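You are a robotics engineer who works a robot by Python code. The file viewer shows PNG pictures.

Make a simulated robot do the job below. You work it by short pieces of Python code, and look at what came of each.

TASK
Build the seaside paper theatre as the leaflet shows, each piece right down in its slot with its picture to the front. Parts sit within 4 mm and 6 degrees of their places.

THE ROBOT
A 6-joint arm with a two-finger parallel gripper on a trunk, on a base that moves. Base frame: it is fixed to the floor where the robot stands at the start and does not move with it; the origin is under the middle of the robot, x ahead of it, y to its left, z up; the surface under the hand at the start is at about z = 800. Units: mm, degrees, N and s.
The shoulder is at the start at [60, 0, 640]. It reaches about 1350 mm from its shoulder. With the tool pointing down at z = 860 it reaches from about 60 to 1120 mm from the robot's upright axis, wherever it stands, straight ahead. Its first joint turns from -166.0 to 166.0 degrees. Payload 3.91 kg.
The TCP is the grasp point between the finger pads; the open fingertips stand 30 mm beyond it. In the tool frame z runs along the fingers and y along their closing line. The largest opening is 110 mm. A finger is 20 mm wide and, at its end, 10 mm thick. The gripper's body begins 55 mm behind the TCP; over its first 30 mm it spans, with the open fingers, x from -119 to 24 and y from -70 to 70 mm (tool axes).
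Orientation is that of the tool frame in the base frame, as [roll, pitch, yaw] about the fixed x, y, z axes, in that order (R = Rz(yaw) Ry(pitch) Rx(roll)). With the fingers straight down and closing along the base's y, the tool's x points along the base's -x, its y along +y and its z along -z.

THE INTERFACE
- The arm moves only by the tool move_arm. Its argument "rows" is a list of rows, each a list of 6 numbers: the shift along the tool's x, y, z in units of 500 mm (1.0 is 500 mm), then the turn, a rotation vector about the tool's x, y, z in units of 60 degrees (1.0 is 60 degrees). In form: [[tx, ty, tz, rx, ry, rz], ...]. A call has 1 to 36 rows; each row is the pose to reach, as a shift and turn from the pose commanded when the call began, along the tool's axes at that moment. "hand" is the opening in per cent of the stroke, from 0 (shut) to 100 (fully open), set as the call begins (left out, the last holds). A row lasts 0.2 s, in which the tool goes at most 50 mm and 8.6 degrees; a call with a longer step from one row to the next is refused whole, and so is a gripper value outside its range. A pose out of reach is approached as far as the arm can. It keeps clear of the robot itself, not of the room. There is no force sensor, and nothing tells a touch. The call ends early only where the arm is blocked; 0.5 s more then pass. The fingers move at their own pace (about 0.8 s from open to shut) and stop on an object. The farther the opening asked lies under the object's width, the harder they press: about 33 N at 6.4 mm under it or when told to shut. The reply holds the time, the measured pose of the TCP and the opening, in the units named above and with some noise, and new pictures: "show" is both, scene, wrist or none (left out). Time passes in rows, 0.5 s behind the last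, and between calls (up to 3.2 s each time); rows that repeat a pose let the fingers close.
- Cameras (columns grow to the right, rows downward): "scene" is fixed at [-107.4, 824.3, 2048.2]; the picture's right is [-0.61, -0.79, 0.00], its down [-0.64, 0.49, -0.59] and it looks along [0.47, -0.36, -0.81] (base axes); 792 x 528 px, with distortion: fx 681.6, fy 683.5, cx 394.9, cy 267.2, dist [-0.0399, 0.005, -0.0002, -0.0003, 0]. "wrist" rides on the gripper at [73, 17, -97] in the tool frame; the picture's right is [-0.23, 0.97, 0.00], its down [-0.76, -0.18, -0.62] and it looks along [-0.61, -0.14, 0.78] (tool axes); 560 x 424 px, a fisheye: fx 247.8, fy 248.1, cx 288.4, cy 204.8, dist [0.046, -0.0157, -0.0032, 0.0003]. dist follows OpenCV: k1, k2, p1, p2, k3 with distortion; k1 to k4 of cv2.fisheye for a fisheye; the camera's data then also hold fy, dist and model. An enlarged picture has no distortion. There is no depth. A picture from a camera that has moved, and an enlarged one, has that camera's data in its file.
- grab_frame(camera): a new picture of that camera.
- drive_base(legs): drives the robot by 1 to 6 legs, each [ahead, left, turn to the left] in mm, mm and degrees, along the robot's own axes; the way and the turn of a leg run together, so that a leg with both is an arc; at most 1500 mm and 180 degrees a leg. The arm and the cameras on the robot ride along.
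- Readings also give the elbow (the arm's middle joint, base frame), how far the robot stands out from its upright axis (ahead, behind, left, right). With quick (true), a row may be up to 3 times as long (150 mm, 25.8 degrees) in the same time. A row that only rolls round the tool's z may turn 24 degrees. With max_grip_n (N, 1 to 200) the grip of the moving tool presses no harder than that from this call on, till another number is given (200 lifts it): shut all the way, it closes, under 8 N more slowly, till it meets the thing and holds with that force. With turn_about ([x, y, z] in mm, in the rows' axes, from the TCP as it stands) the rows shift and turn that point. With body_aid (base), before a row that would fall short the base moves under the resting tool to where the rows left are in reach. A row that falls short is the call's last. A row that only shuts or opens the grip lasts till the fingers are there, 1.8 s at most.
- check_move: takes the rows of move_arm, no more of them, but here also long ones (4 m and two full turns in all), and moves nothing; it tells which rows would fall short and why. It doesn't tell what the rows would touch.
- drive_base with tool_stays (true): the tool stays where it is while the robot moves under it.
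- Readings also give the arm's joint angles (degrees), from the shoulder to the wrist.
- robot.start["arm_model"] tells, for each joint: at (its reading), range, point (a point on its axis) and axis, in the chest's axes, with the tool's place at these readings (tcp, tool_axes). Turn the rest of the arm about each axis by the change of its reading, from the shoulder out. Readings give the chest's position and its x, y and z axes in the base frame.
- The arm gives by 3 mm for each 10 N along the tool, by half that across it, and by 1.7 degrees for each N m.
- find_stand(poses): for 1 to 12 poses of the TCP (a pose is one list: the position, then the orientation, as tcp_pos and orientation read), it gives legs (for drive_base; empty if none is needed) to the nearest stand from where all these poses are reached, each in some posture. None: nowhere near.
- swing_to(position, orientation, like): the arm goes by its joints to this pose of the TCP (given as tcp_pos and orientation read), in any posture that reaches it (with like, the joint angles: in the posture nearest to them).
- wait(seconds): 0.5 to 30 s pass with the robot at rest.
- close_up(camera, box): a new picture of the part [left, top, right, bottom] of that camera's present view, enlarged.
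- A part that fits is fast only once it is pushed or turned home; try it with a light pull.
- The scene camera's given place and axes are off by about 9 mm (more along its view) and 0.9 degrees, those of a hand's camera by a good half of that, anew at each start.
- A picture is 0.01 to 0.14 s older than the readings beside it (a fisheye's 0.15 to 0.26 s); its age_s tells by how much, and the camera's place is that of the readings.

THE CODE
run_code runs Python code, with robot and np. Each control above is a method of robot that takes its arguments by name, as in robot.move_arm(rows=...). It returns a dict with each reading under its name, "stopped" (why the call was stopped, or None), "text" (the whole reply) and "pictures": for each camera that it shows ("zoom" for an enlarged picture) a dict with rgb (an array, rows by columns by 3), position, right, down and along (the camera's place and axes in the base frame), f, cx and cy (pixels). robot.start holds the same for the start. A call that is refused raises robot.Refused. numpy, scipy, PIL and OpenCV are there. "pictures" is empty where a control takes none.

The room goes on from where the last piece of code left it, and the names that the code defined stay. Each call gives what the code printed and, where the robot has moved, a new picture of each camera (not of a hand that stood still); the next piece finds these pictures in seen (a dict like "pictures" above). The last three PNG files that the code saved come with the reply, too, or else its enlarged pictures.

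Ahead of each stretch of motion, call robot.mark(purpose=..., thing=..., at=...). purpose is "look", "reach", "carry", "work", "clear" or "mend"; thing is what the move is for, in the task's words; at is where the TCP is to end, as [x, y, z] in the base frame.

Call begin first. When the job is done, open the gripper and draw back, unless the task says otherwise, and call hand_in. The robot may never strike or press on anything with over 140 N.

Request:
begin()

```text
The code runs in /workdir/runs/start0.
clock: 0.0
tcp_pos: [579.5, -123.7, 1098.4]
orientation: [-179.9, 0.0, 179.9]
opening: 109.9
joint angles: [13.4, -5.7, 0.0, 93.2, 0.0, 92.3, -13.4]
elbow: [46.1, 5.2, 1235.0]
robot x, y, heading: [-1.9, 1.3, 0.1]
stands out: [704.0, 305.0, 305.0, 305.0]
chest position: [60.8, 0.3, 638.8]
chest axes: [[1.0, 0.0, -0.0025], [0.0, 1.0, 0.0004], [0.0025, -0.0004, 1.0]]
at 0 s; pictures: scene, wrist
```

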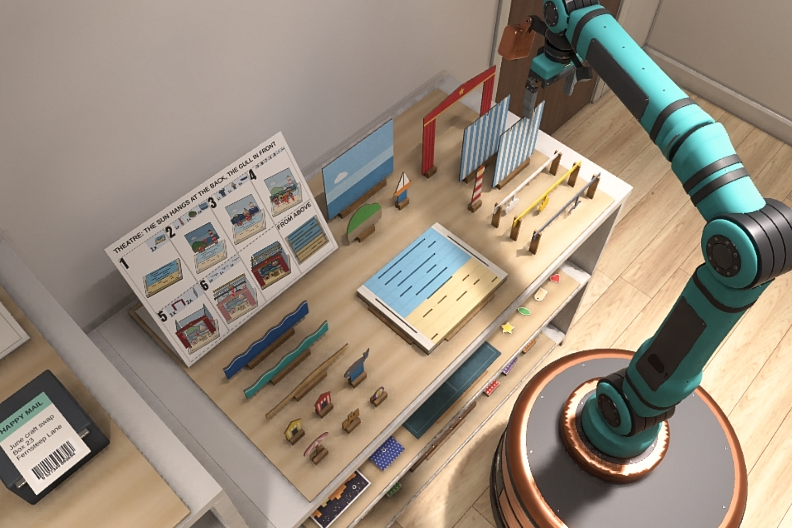

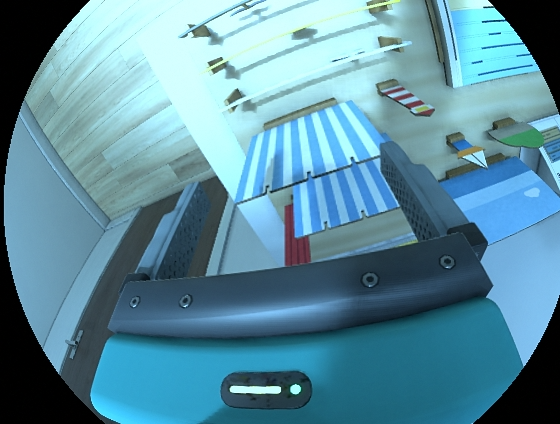

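```python
import cv2, json
from PIL import Image
print(robot.start.keys())
print(robot.start['arm_model'])
for k,v in robot.start['pictures'].items():
    print(k,{a:b for a,b in v.items() if a!='rgb'})
r=robot.close_up(camera='scene',box=[100,125,345,370])
print(r['text']); z=r['pictures']['zoom']; print({a:b for a,b in z.items() if a!='rgb'}, z['rgb'].shape)
```

```text
dict_keys(['stopped', 'text', 'clock', 'tcp_pos', 'orientation', 'opening', 'joint angles', 'elbow', 'robot x, y, heading', 'stands out', 'chest position', 'chest axes', 'pictures', 'arm_model'])
{'at': [13.4, -5.69, 0.0, 93.2, -0.05, 92.33, -13.42], 'range': [[-164.0, 164.0], [-84.0, 118.0], [0.0, 0.0], [2.0, 147.0], [-164.0, 164.0], [-115.0, 115.0], [-172.0, 172.0]], 'point': [[-1.2, 0.2, -149.3], [-1.6, 0.2, 0.7], [-19.2, 4.4, 177.6], [-15.5, 3.4, 595.1], [152.6, -36.6, 649.3], [514.2, -122.8, 666.5], [514.5, -122.9, 596.5]], 'axis': [[0.0025, -0.0004, -1.0], [0.2317, 0.9728, 0.0002], [0.0, 0.0, 0.0], [0.2317, 0.9728, 0.0002], [0.9718, -0.2315, 0.046], [0.2318, 0.9728, -0.0006], [0.0051, -0.0018, -1.0]], 'slides': [False, False, False, False, False, False, False], 'tcp': [515.2, -123.2, 461.5], 'tool_axes': [[-1.0, -0.0003, -0.0051], [-0.0003, 1.0, -0.0019], [0.0051, -0.0018, -1.0]]}
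scene {'position': array([-107.4,  824.3, 2048.2]), 'right': array([-0.6132, -0.79  ,  0.    ]), 'down': array([-0.6377,  0.495 , -0.5902]), 'along': array([ 0.4662, -0.3619, -0.8073]), 'f': 681.6, 'cx': 394.9, 'cy': 267.2, 'fy': 683.5, 'dist': array([-0.0399,  0.005 , -0.0002, -0.0003,  0.    ]), 'model': 'radial', 'age_s': 0.13}
wrist {'position': array([ 507.8, -108.2, 1195.4]), 'right': array([ 2.281e-01,  9.736e-01, -8.000e-04]), 'down': array([ 0.7613, -0.1779,  0.6236]), 'along': array([ 0.607 , -0.1428, -0.7818]), 'f': 247.8, 'cx': 288.4, 'cy': 204.8, 'fy': 248.1, 'dist': array([ 0.046 , -0.0157, -0.0032,  0.0003]), 'model': 'fisheye', 'age_s': 0.177}
2.13 times; it has an f, cx and cy of its own
{'position': array([-107.4,  824.3, 2048.2]), 'right': array([-0.6132, -0.79  ,  0.    ]), 'down': array([-0.6377,  0.495 , -0.5902]), 'along': array([ 0.4662, -0.3619, -0.8073]), 'f': 1449.1, 'cx': 765.2, 'cy': 303.9, 'age_s': 0.13} (524, 792, 3)
at 0 s; pictures: 002_zoom.png
```

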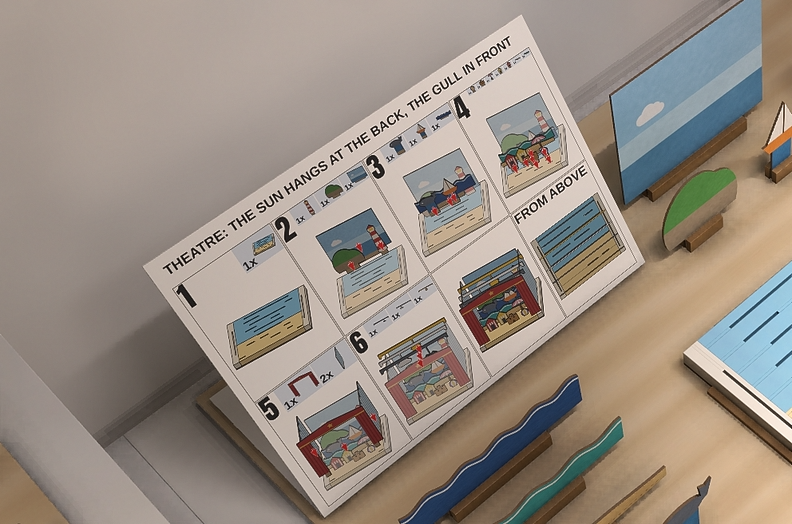

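```python
import os
Z={}
def cu(name,cx,cy,w=132,cam='scene',save=True):
    h=w*2/3 if cam=='scene' else w*424/560
    r=robot.close_up(camera=cam,box=[int(cx-w/2),int(cy-h/2),int(cx+w/2),int(cy+h/2)])
    z=r['pictures']['zoom']; Z[name]=z
    if save: Image.fromarray(z['rgb']).save(name+'.png')
    return z
cu('p2',207,238);cu('p3',243,213);cu('p4',280,187)
print(os.getcwd())
```

```text
/workdir/runs/start0
at 0 s; pictures: p2.png, p3.png, p4.png
```

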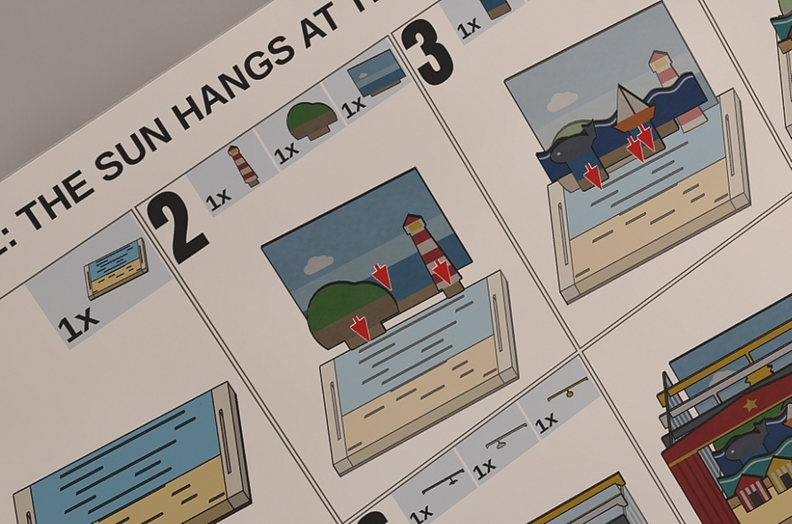

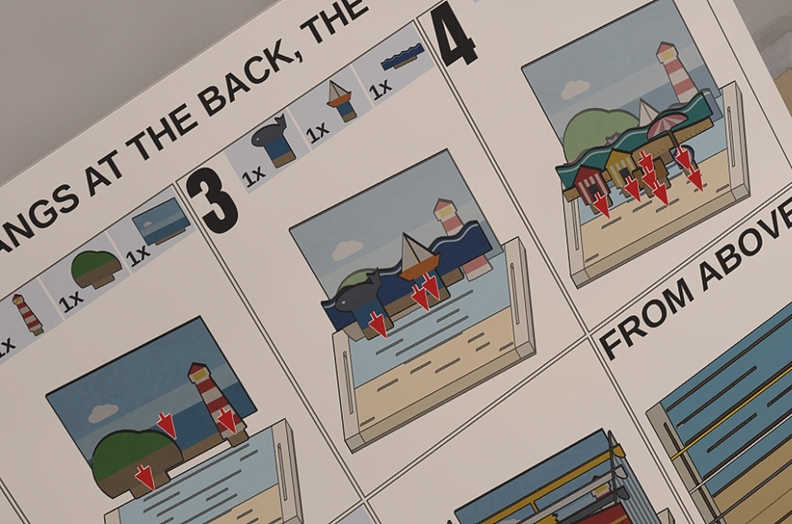

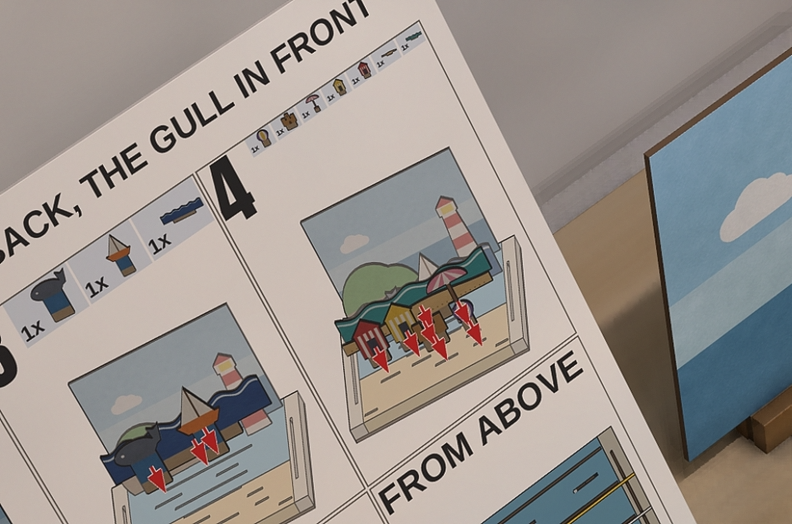

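```python
cu('p5',190,325);cu('p6',240,290);cu('p8',292,252)
```

```text
at 0 s; pictures: p5.png, p6.png, p8.png
```

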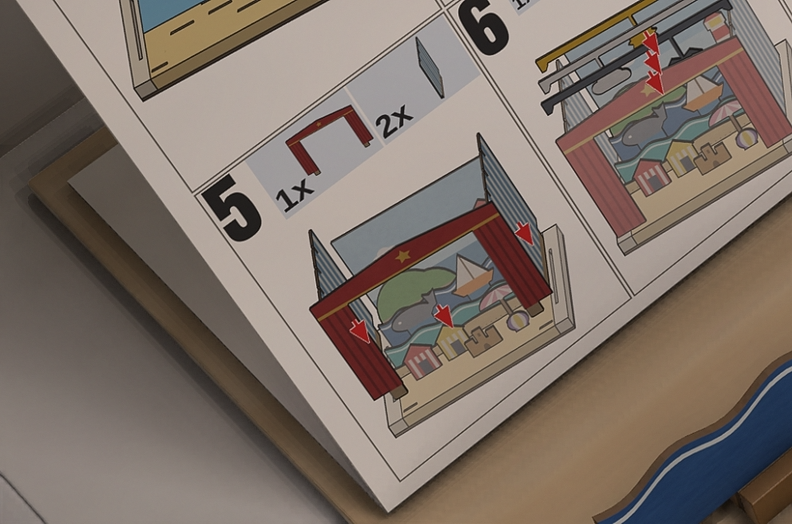

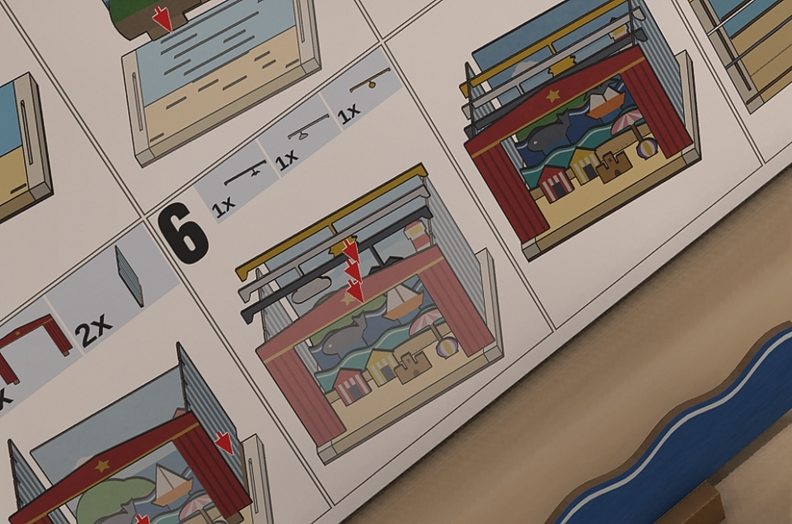

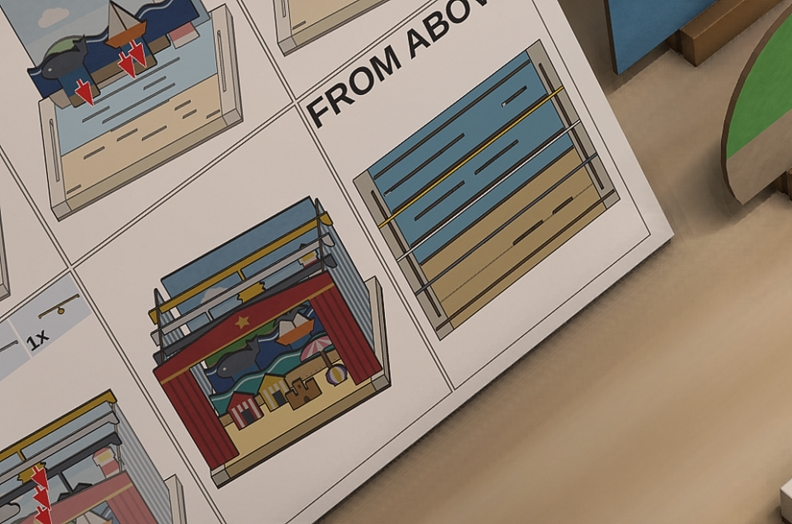

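```python
cu('stage',433,288,200);cu('left',320,390,240);cu('right',505,165,280)
```

```text
at 0 s; pictures: stage.png, left.png, right.png
```

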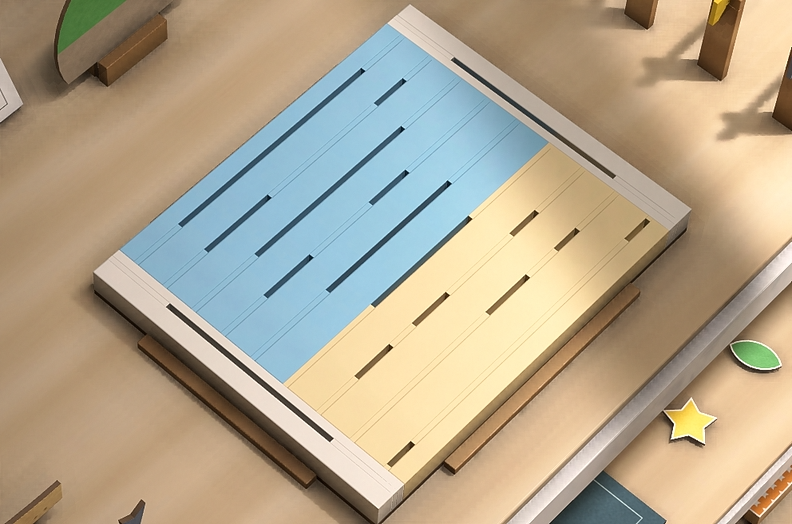

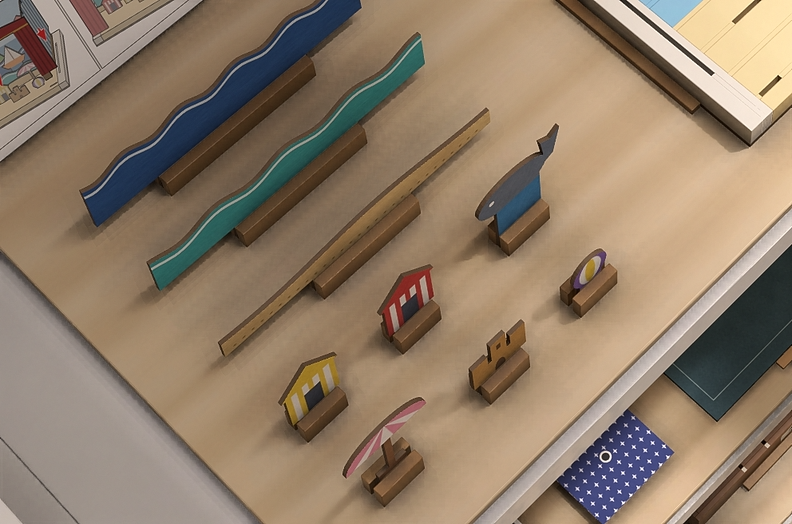

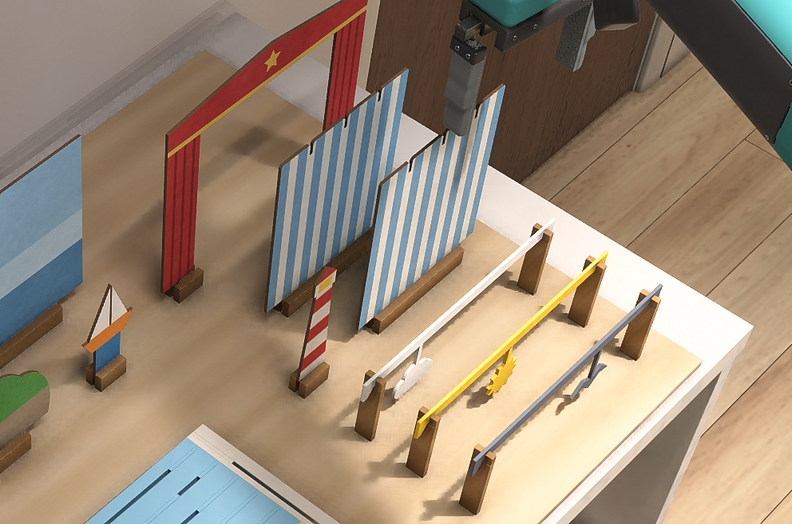

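```python
import time
t0=time.time()
FM=681.6*6; CXM=395*6; CYM=267*6
def mosaic(x0,y0,x1,y1,M=None):
    if M is None: M=np.zeros((528*6,792*6,3),np.uint8)
    for cy in np.arange(y0+40,y1+39,78):
        for cx in np.arange(x0+60,x1+59,120):
            cx_=min(max(cx,66),726); cy_=min(max(cy,44),484)
            z=cu('tmp',cx_,cy_,132,save=False)
            s=FM/z['f']
            A=np.array([[s,0,CXM-s*z['cx']],[0,s,CYM-s*z['cy']]])
            w=cv2.warpAffine(z['rgb'],A,(M.shape[1],M.shape[0]),flags=cv2.INTER_CUBIC)
            m=np.zeros(z['rgb'].shape[:2],np.uint8); m[3:-3,3:-3]=255
            m=cv2.warpAffine(m,A,(M.shape[1],M.shape[0]),flags=cv2.INTER_NEAREST)>0
            M[m]=w[m]
    return M
M0=mosaic(100,0,640,510)
print(time.time()-t0, Z['tmp']['f'],Z['tmp']['rgb'].shape)
Image.fromarray(M0).save('M0.png')
Image.fromarray(M0).resize((1584,1056),Image.LANCZOS).save('M0s.png')
```

```text
55.922250747680664 3940.0 (524, 792, 3)
at 0 s; pictures: M0s.png
```

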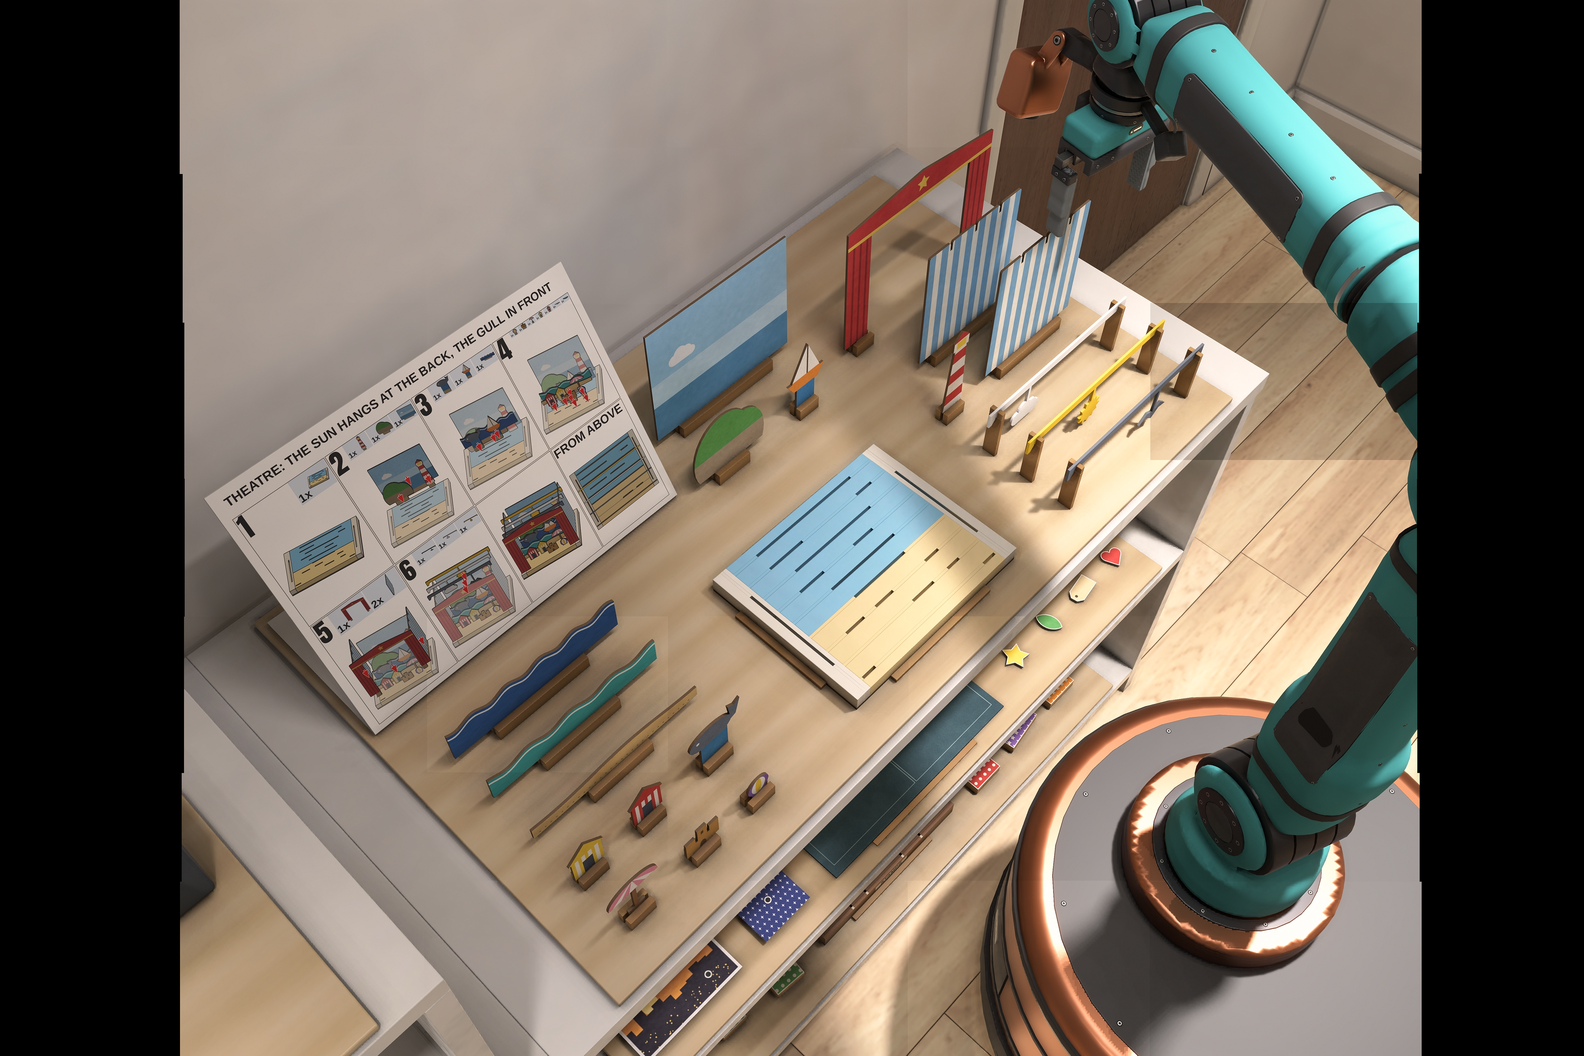

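```python
from scipy.spatial.transform import Rotation as Rot
from scipy.optimize import least_squares
np.set_printoptions(suppress=True,precision=2,linewidth=160)
def orth(R):
    u,s,vt=np.linalg.svd(R); return u@vt
class Cam:
    def __init__(s,pos,R,f,cx,cy,img=None,fy=None,dist=None,model=None):
        s.pos=np.array(pos,float); s.R=orth(np.array(R,float)); s.f=f; s.fy=fy or f; s.cx=cx; s.cy=cy; s.img=img; s.dist=dist; s.model=model
    def proj(s,P):
        P=np.asarray(P,float); c=(P-s.pos)@s.R.T
        if s.model=='fisheye':
            r=np.hypot(c[...,0],c[...,1]); th=np.arctan2(r,c[...,2]); k=s.dist
            td=th*(1+k[0]*th**2+k[1]*th**4+k[2]*th**6+k[3]*th**8); q=td/np.maximum(r,1e-9)
            x=c[...,0]*q; y=c[...,1]*q
        else:
            x=c[...,0]/c[...,2]; y=c[...,1]/c[...,2]
            if s.model=='radial':
                k=s.dist; r2=x*x+y*y; g=1+k[0]*r2+k[1]*r2*r2
                x,y=x*g+2*k[2]*x*y+k[3]*(r2+2*x*x), y*g+k[2]*(r2+2*y*y)+2*k[3]*x*y
        return np.stack([s.f*x+s.cx,s.fy*y+s.cy],-1)
    def ray(s,uv):
        uv=np.asarray(uv,float); x=(uv[...,0]-s.cx)/s.f; y=(uv[...,1]-s.cy)/s.fy
        if s.model=='fisheye':
            td=np.hypot(x,y); th=td.copy(); k=s.dist
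            for i in range(20): th=td/(1+k[0]*th**2+k[1]*th**4+k[2]*th**6+k[3]*th**8)
            q=np.sin(th)/np.maximum(td,1e-9); d=np.stack([x*q,y*q,np.cos(th)],-1)
        else: d=np.stack([x,y,np.ones_like(x)],-1)
        d=d@s.R; return d/np.linalg.norm(d,axis=-1,keepdims=True)
    def hit(s,uv,val,ax=2):
        d=s.ray(uv); t=(val-s.pos[ax])/d[...,ax]; return s.pos+d*t[...,None]
    def hitp(s,uv,p0,n):
        d=s.ray(uv); t=((np.array(p0)-s.pos)@n)/(d@n); return s.pos+d*t[...,None]
def camof(z):
    return Cam(z['position'],[z['right'],z['down'],z['along']],z['f'],z['cx'],z['cy'],z['rgb'],z.get('fy'),z.get('dist'),z.get('model'))
sp=robot.start['pictures']['scene']
S0=Cam(sp['position'],[sp['right'],sp['down'],sp['along']],FM,CXM,CYM,M0)
def rect(cam,o,eu,ev,ur,vr,res,img=None,grid=None):
    # picture of the plane o+u*eu+v*ev ; u to the right, v upward
    img=cam.img if img is None else img
    us=np.arange(ur[0],ur[1],1/res); vs=np.arange(vr[1],vr[0],-1/res)
    U,V=np.meshgrid(us,vs); P=np.array(o)+U[...,None]*np.array(eu)+V[...,None]*np.array(ev)
    uv=cam.proj(P).astype(np.float32)
    out=cv2.remap(img,uv[...,0],uv[...,1],cv2.INTER_CUBIC)
    if grid:
        ov=out.copy()
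        for u in np.arange(np.ceil(ur[0]/grid)*grid,ur[1],grid):
            x=int(round((u-ur[0])*res)); cv2.line(ov,(x,0),(x,out.shape[0]),(255,0,255),1)
        for v in np.arange(np.ceil(vr[0]/grid)*grid,vr[1],grid):
            y=int(round((vr[1]-v)*res)); cv2.line(ov,(0,y),(out.shape[1],y),(255,0,255),1)
        out=cv2.addWeighted(ov,0.3,out,0.7,0)
        for u in np.arange(np.ceil(ur[0]/grid)*grid,ur[1],grid):
            x=int(round((u-ur[0])*res)); cv2.putText(out,'%g'%u,(x+1,10),0,0.35,(0,0,0),1,cv2.LINE_AA)
        for v in np.arange(np.ceil(vr[0]/grid)*grid,vr[1],grid):
            y=int(round((vr[1]-v)*res)); cv2.putText(out,'%g'%v,(0,y-1),0,0.35,(0,0,0),1,cv2.LINE_AA)
    return out
def sv(n,a): Image.fromarray(a).save(n+'.png')
sv('top',rect(S0,[0,0,800],[0,-1,0],[1,0,0],(-900,400),(280,980),1.3,grid=50))
src=np.float32([[205,497],[561,262],[677,496],[376,734]])*3
H=cv2.getPerspectiveTransform(src,np.float32([[0,0],[1800,0],[1800,1200],[0,1200]]))
LF=cv2.warpPerspective(M0,H,(1800,1200),flags=cv2.INTER_CUBIC); sv('leaf',LF)
```

```text
at 0 s; pictures: top.png, leaf.png
```

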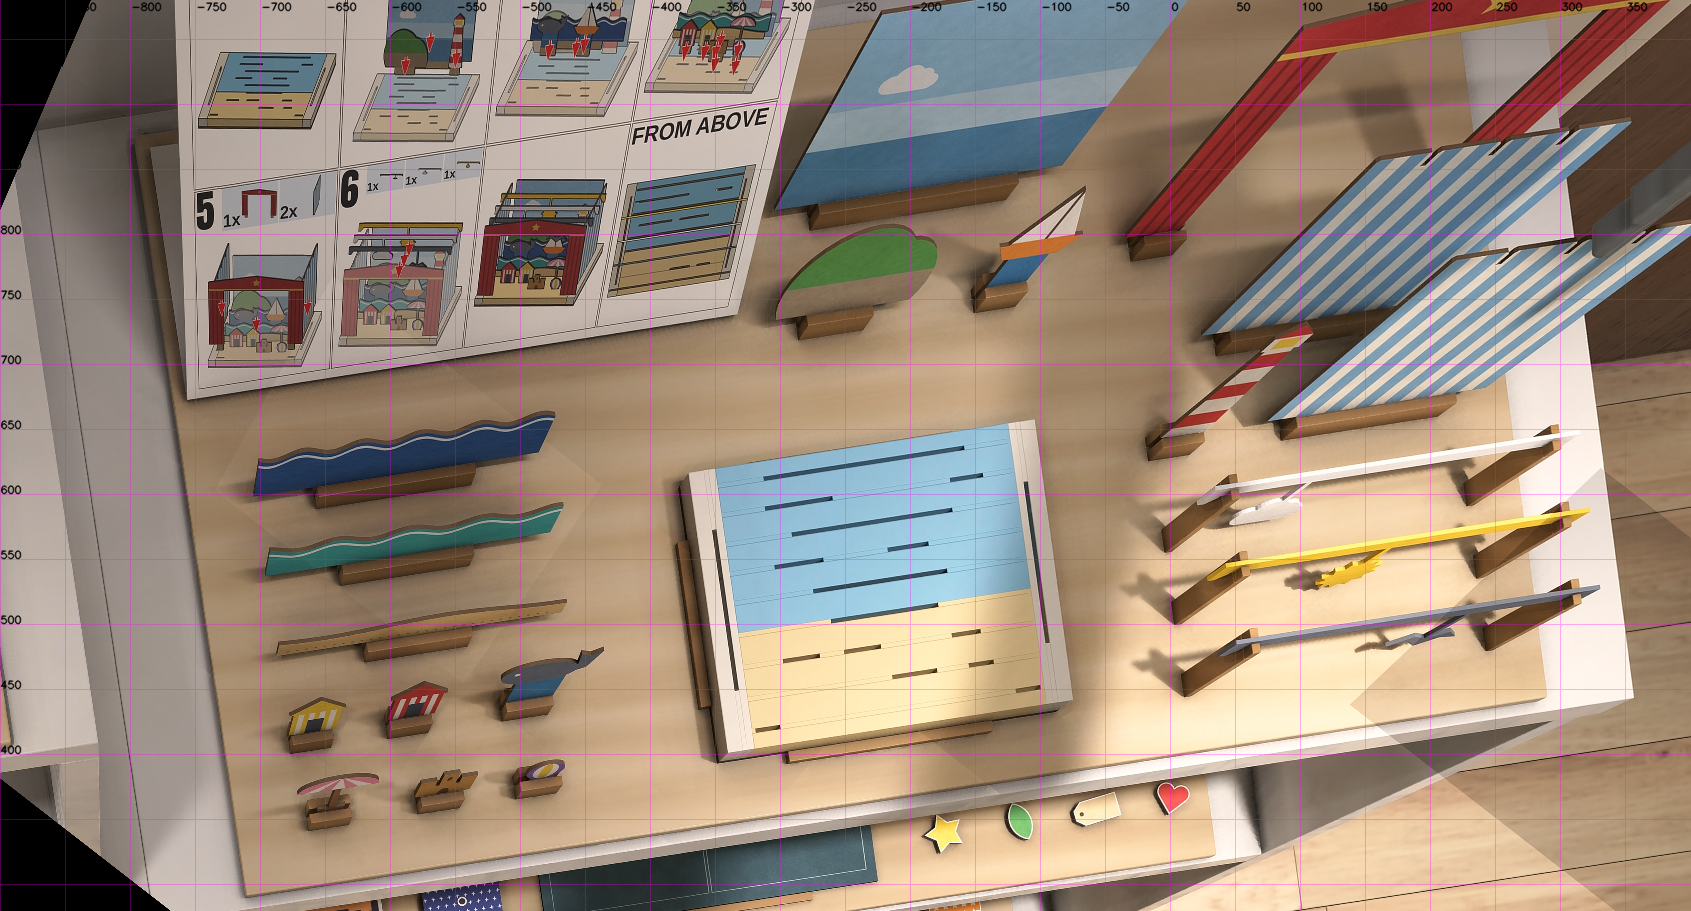

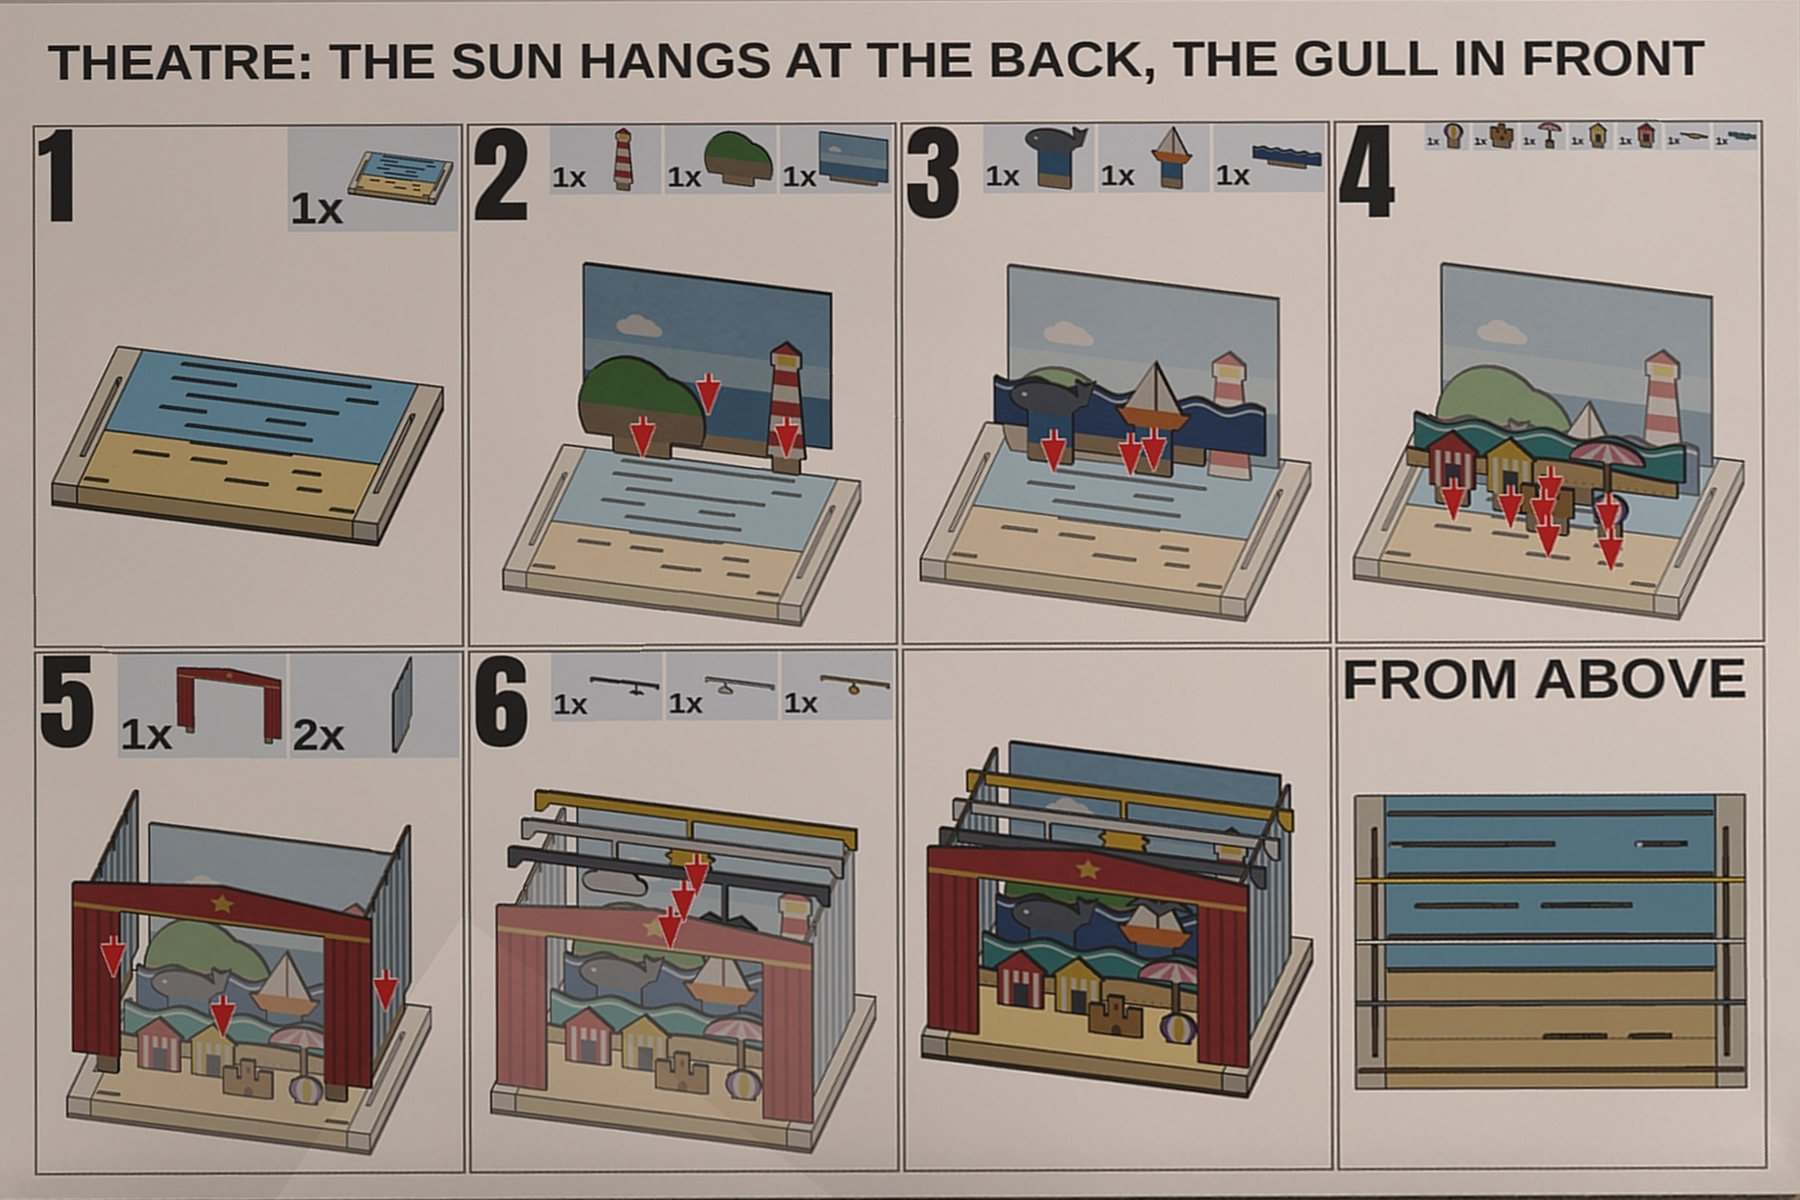

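```python
def crop(img,x0,y0,x1,y1,s=2,grid=50,pts=None,gamma=None):
    x0,y0,x1,y1=[int(v) for v in (x0,y0,x1,y1)]
    A=np.array([[s,0,-s*x0],[0,s,-s*y0]],float)
    c=cv2.warpAffine(img,A,(int((x1-x0)*s),int((y1-y0)*s)),flags=cv2.INTER_CUBIC)
    if gamma: c=(255*(c/255.)**gamma).astype(np.uint8)
    if grid:
        for x in range(int(np.ceil(x0/grid)*grid),x1,grid):
            X=int((x-x0)*s); cv2.line(c,(X,0),(X,8),(255,0,255),1); cv2.putText(c,str(x),(X+1,18),0,0.35,(255,0,255),1,cv2.LINE_AA)
        for y in range(int(np.ceil(y0/grid)*grid),y1,grid):
            Y=int((y-y0)*s); cv2.line(c,(0,Y),(8,Y),(255,0,255),1); cv2.putText(c,str(y),(9,Y+3),0,0.35,(255,0,255),1,cv2.LINE_AA)
    if pts is not None:
        for p in pts:
            cv2.circle(c,(int((p[0]-x0)*s*16),int((p[1]-y0)*s*16)),3*16,(0,255,0),1,cv2.LINE_AA,4)
    return c
sv('a',crop(M0,2950,0,3700,750,1.6,gamma=0.7))
sv('b',crop(M0,2100,1300,3100,2160,1.6))
```

```text
at 0 s; pictures: a.png, b.png
```

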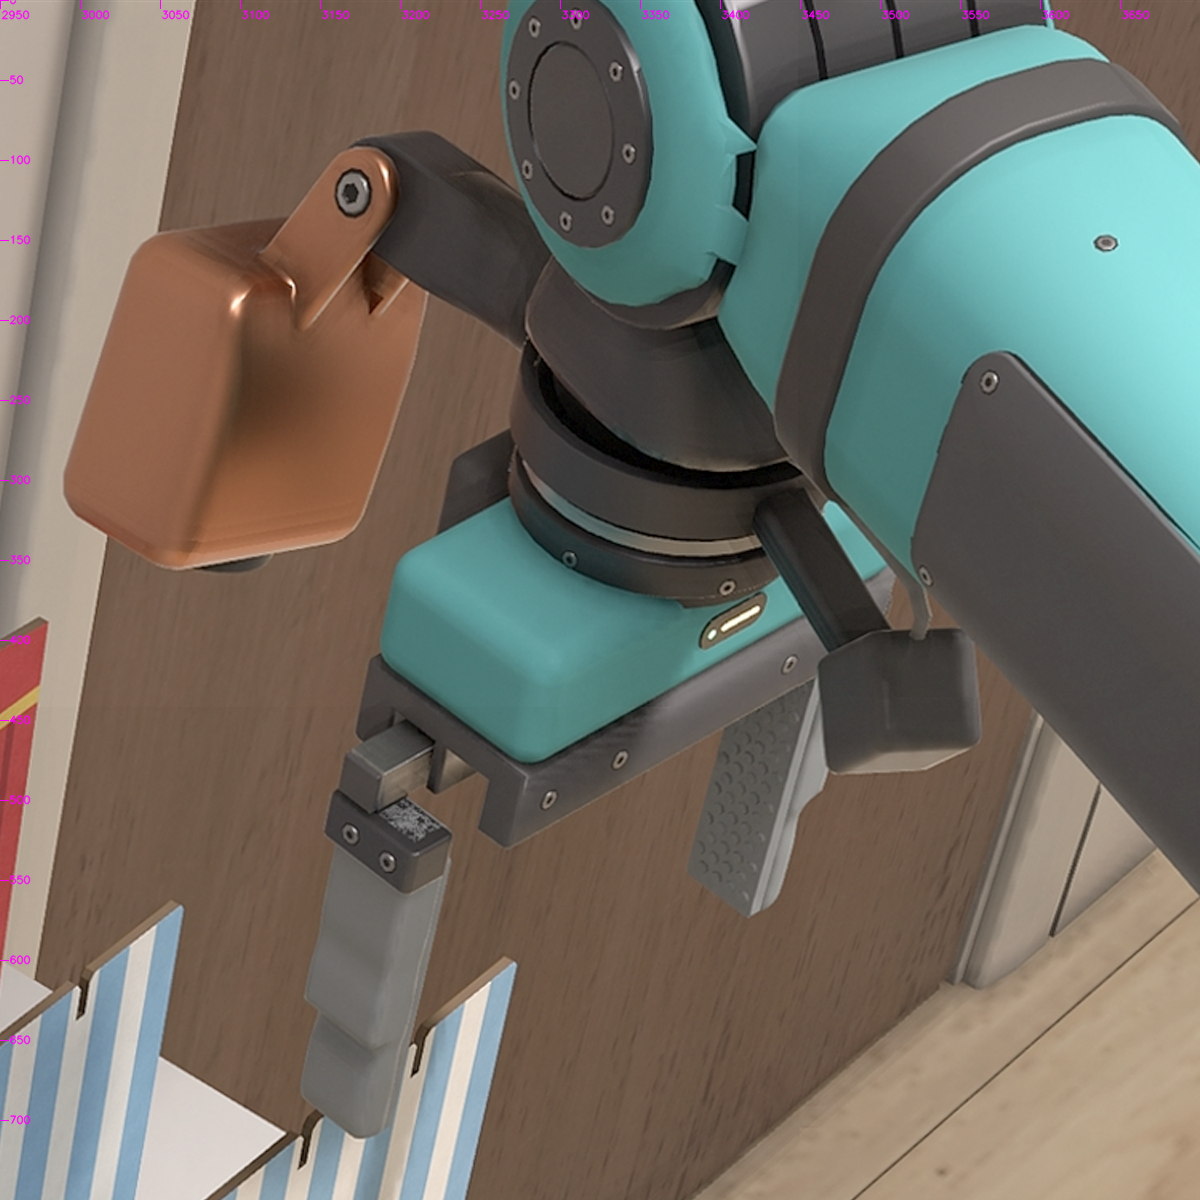

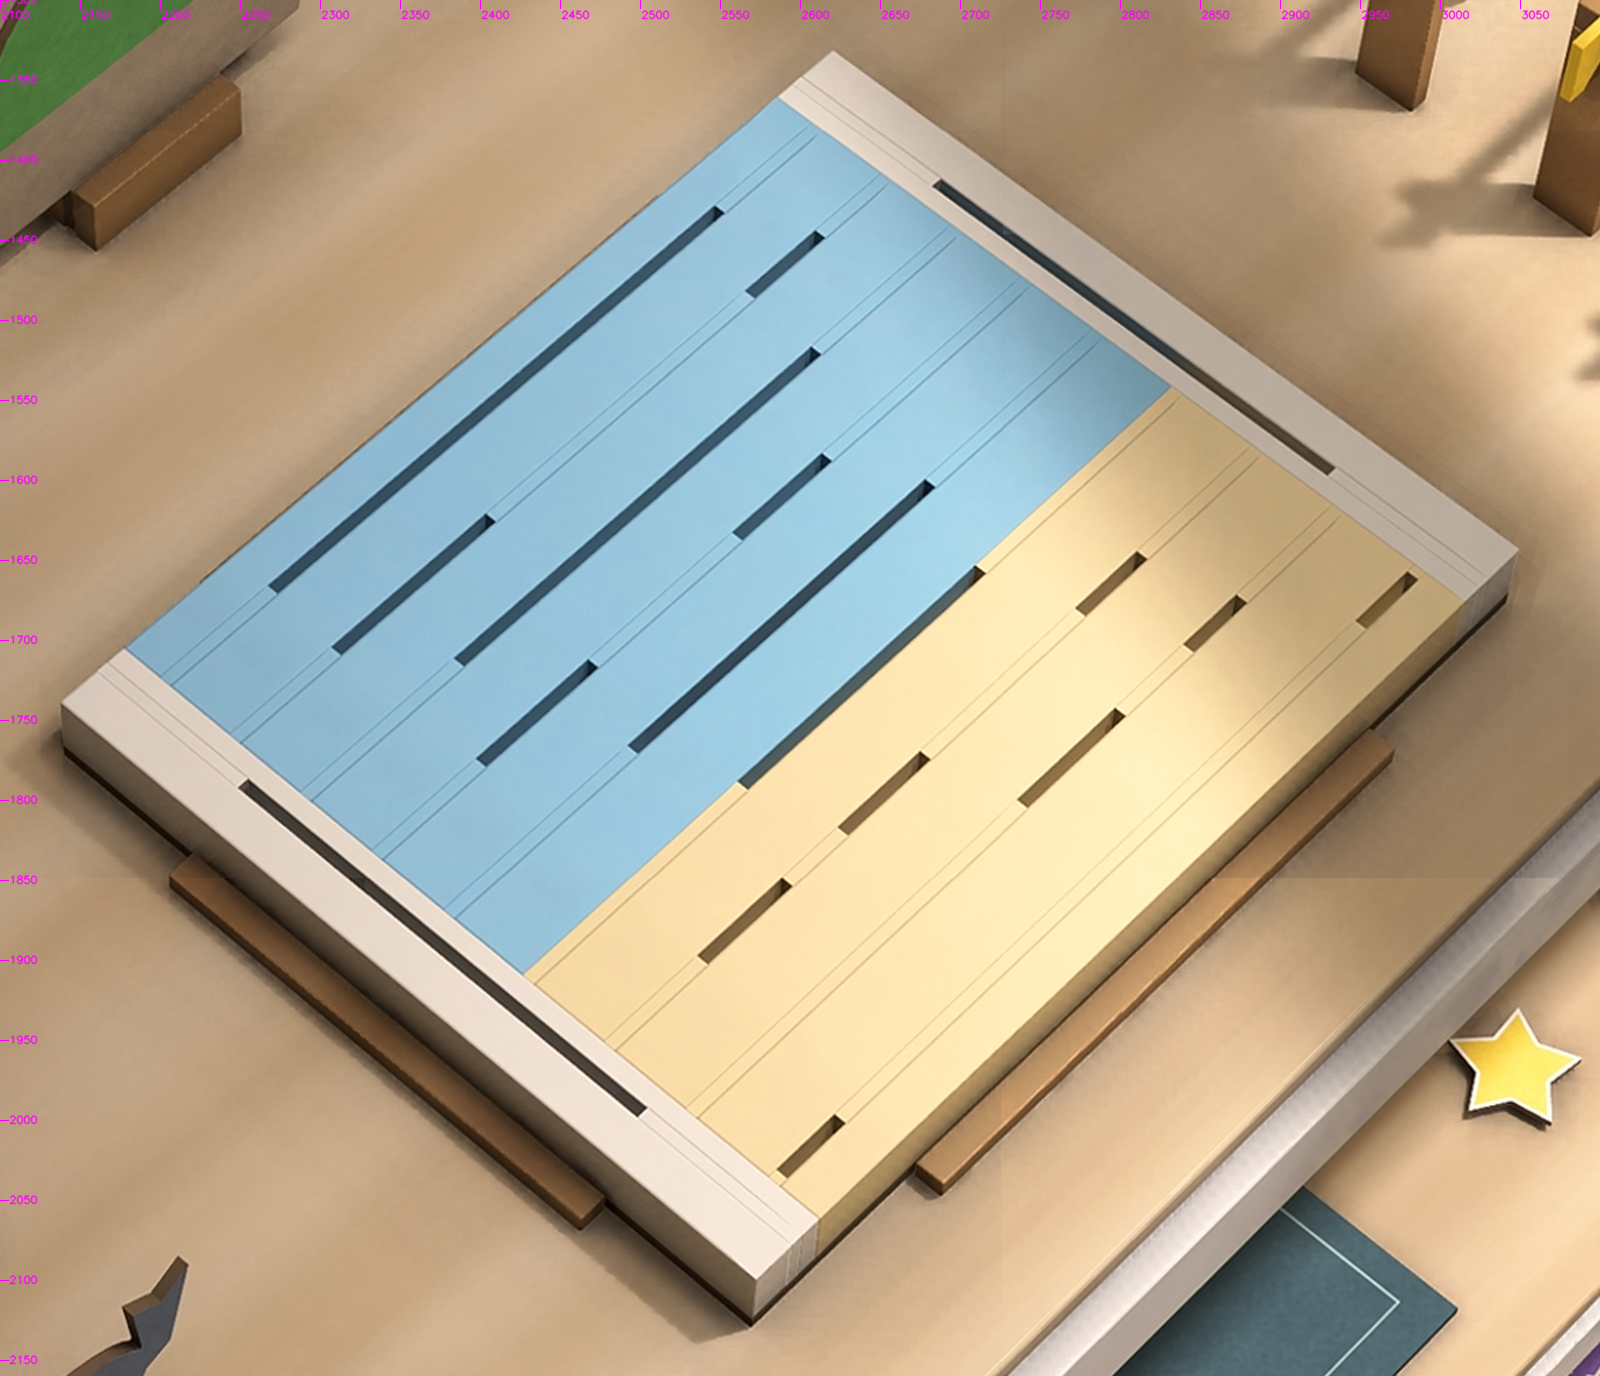

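```python
z=cu('w1',480,60,160,'wrist'); print({a:b for a,b in z.items() if a!='rgb'},z['rgb'].shape)
z=cu('w2',290,70,260,'wrist'); print({a:b for a,b in z.items() if a!='rgb'})
z=cu('w3',430,150,200,'wrist'); print({a:b for a,b in z.items() if a!='rgb'})
```

```text
{'position': array([ 507.8, -108.2, 1195.4]), 'right': array([ 0.23,  0.97, -0.  ]), 'down': array([ 0.76, -0.18,  0.62]), 'along': array([ 0.61, -0.14, -0.78]), 'f': 316.9, 'cx': -119.8, 'cy': 679.4, 'age_s': 0.177} (560, 560, 3)
Traceback (most recent call last):
  File "code8", line 2, in <module>
    z=cu('w2',290,70,260,'wrist'); print({a:b for a,b in z.items() if a!='rgb'})
  File "code2", line 5, in cu
    r=robot.close_up(camera=cam,box=[int(cx-w/2),int(cy-h/2),int(cx+w/2),int(cy+h/2)])
Refused: -28 is not a number from 0 to 424
at 0 s; pictures: w1.png
```

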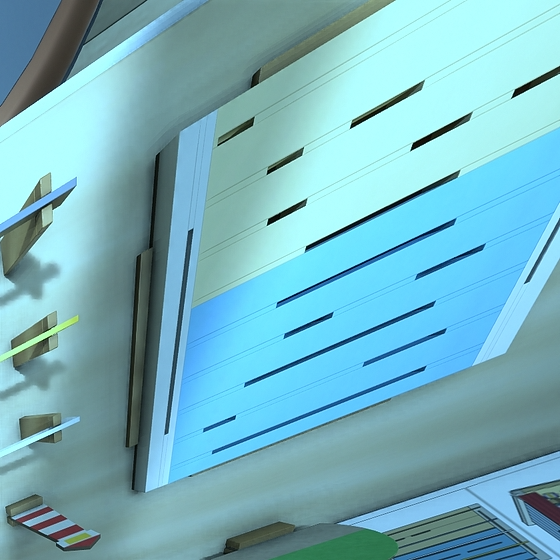

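```python
for i in range(3):
    r=robot.grab_frame(camera='wrist'); print(r.keys()); print(r['text']); p=r['pictures']['wrist']; print(p['position'],p['along']*1000,p['age_s'])
def cub(box,cam='wrist'):
    r=robot.close_up(camera=cam,box=[int(round(v)) for v in box]); return r['pictures']['zoom']
for b in ([240,160,333,253],[240,160,320,240],[240,160,300,220],[450,20,510,80]):
    z=cub(b); print(z['f'],z['cx'],z['cy'],z['rgb'].shape,z['position'])
```

```text
dict_keys(['stopped', 'text', 'taken', 'pictures'])
taken
[ 507.8 -108.2 1195.4] [ 607.  -142.8 -781.8] 0.177
dict_keys(['stopped', 'text', 'taken', 'pictures'])
taken
[ 507.8 -108.2 1195.4] [ 607.  -142.8 -781.8] 0.177
dict_keys(['stopped', 'text', 'taken', 'pictures'])
taken
[ 507.8 -108.2 1195.4] [ 607.  -142.8 -781.8] 0.177
1460.4 291.4 269.4 (560, 560, 3) [ 507.8 -108.2 1195.4]
1703.1 339.4 313.8 (560, 560, 3) [ 507.8 -108.2 1195.4]
2089.1 438.2 407.8 (560, 560, 3) [ 507.8 -108.2 1195.4]
371.1 -236.1 795.8 (560, 560, 3) [ 507.8 -108.2 1195.4]
at 0 s; pictures: 052_zoom.png, 053_zoom.png, 054_zoom.png
```

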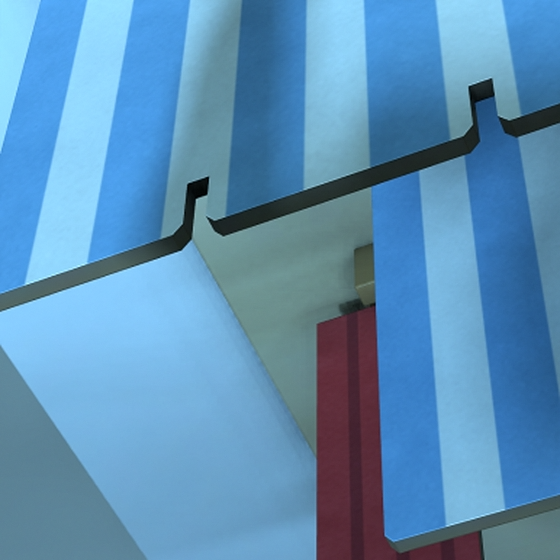

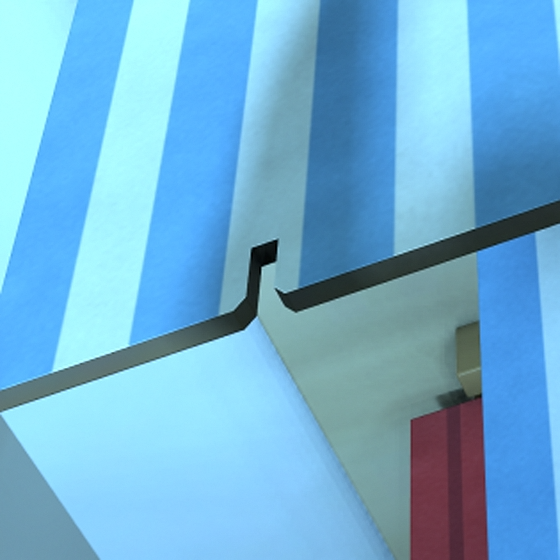

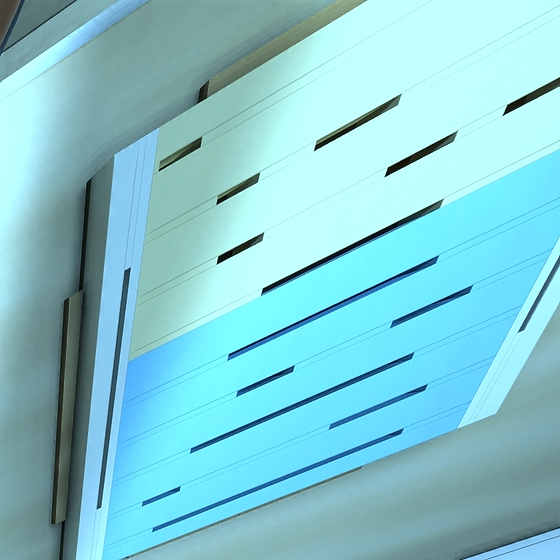

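```python
from scipy.ndimage import map_coordinates, gaussian_filter1d, gaussian_filter
WF=247.8*6
wp=robot.start['pictures']['wrist']; W0raw=camof(wp)
def wmosaic(box=(40,0,520,300),step=62,size=72,centers=None):
    M=np.zeros((424*6,560*6,3),np.uint8); Q=np.full(M.shape[:2],1e9,np.float32)
    if centers is None:
        centers=[(cx,cy) for cy in np.arange(box[1]+size/2,box[3]+step/2-size/2+step/2,step) for cx in np.arange(box[0]+size/2,box[2]+step-size/2,step)]
    out=None
    for cx,cy in centers:
        cx=min(max(cx,size/2),560-size/2); cy=min(max(cy,size/2),424-size/2)
        if np.hypot(cx-288,cy-205)>275: continue
        try: z=cub([cx-size/2,cy-size/2,cx+size/2,cy+size/2])
        except robot.Refused as e: print(e); continue
        c=camof(z)
        if out is None: out=Cam(c.pos,c.R,WF,288.4*6,204.8*6,M,dist=np.array([0.046,-0.0157,-0.0032,0.0003]),model='fisheye')
        x0,x1=int(max(0,(cx-size)*6)),int(min(3360,(cx+size)*6)); y0,y1=int(max(0,(cy-size)*6)),int(min(2544,(cy+size)*6))
        U,V=np.meshgrid(np.arange(x0,x1),np.arange(y0,y1)); d=out.ray(np.stack([U,V],-1))
        uv=c.proj(out.pos+d*100).astype(np.float32); fr=(d@c.R[2])>0.05
        ok=fr&(uv[...,0]>2)&(uv[...,0]<557)&(uv[...,1]>2)&(uv[...,1]<557)
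        w=cv2.remap(z['rgb'],uv[...,0],uv[...,1],cv2.INTER_CUBIC)
        q=np.maximum(abs(U-cx*6),abs(V-cy*6)).astype(np.float32); q[~ok]=2e9
        b=q<Q[y0:y1,x0:x1]; M[y0:y1,x0:x1][b]=w[b]; Q[y0:y1,x0:x1][b]=q[b]
    return out
t0=time.time(); W0=wmosaic((90,0,540,330)); print(time.time()-t0)
Image.fromarray(W0.img).resize((1680,1272),Image.LANCZOS).save('a.png')
```

```text
85.06104111671448
at 0 s; pictures: a.png
```

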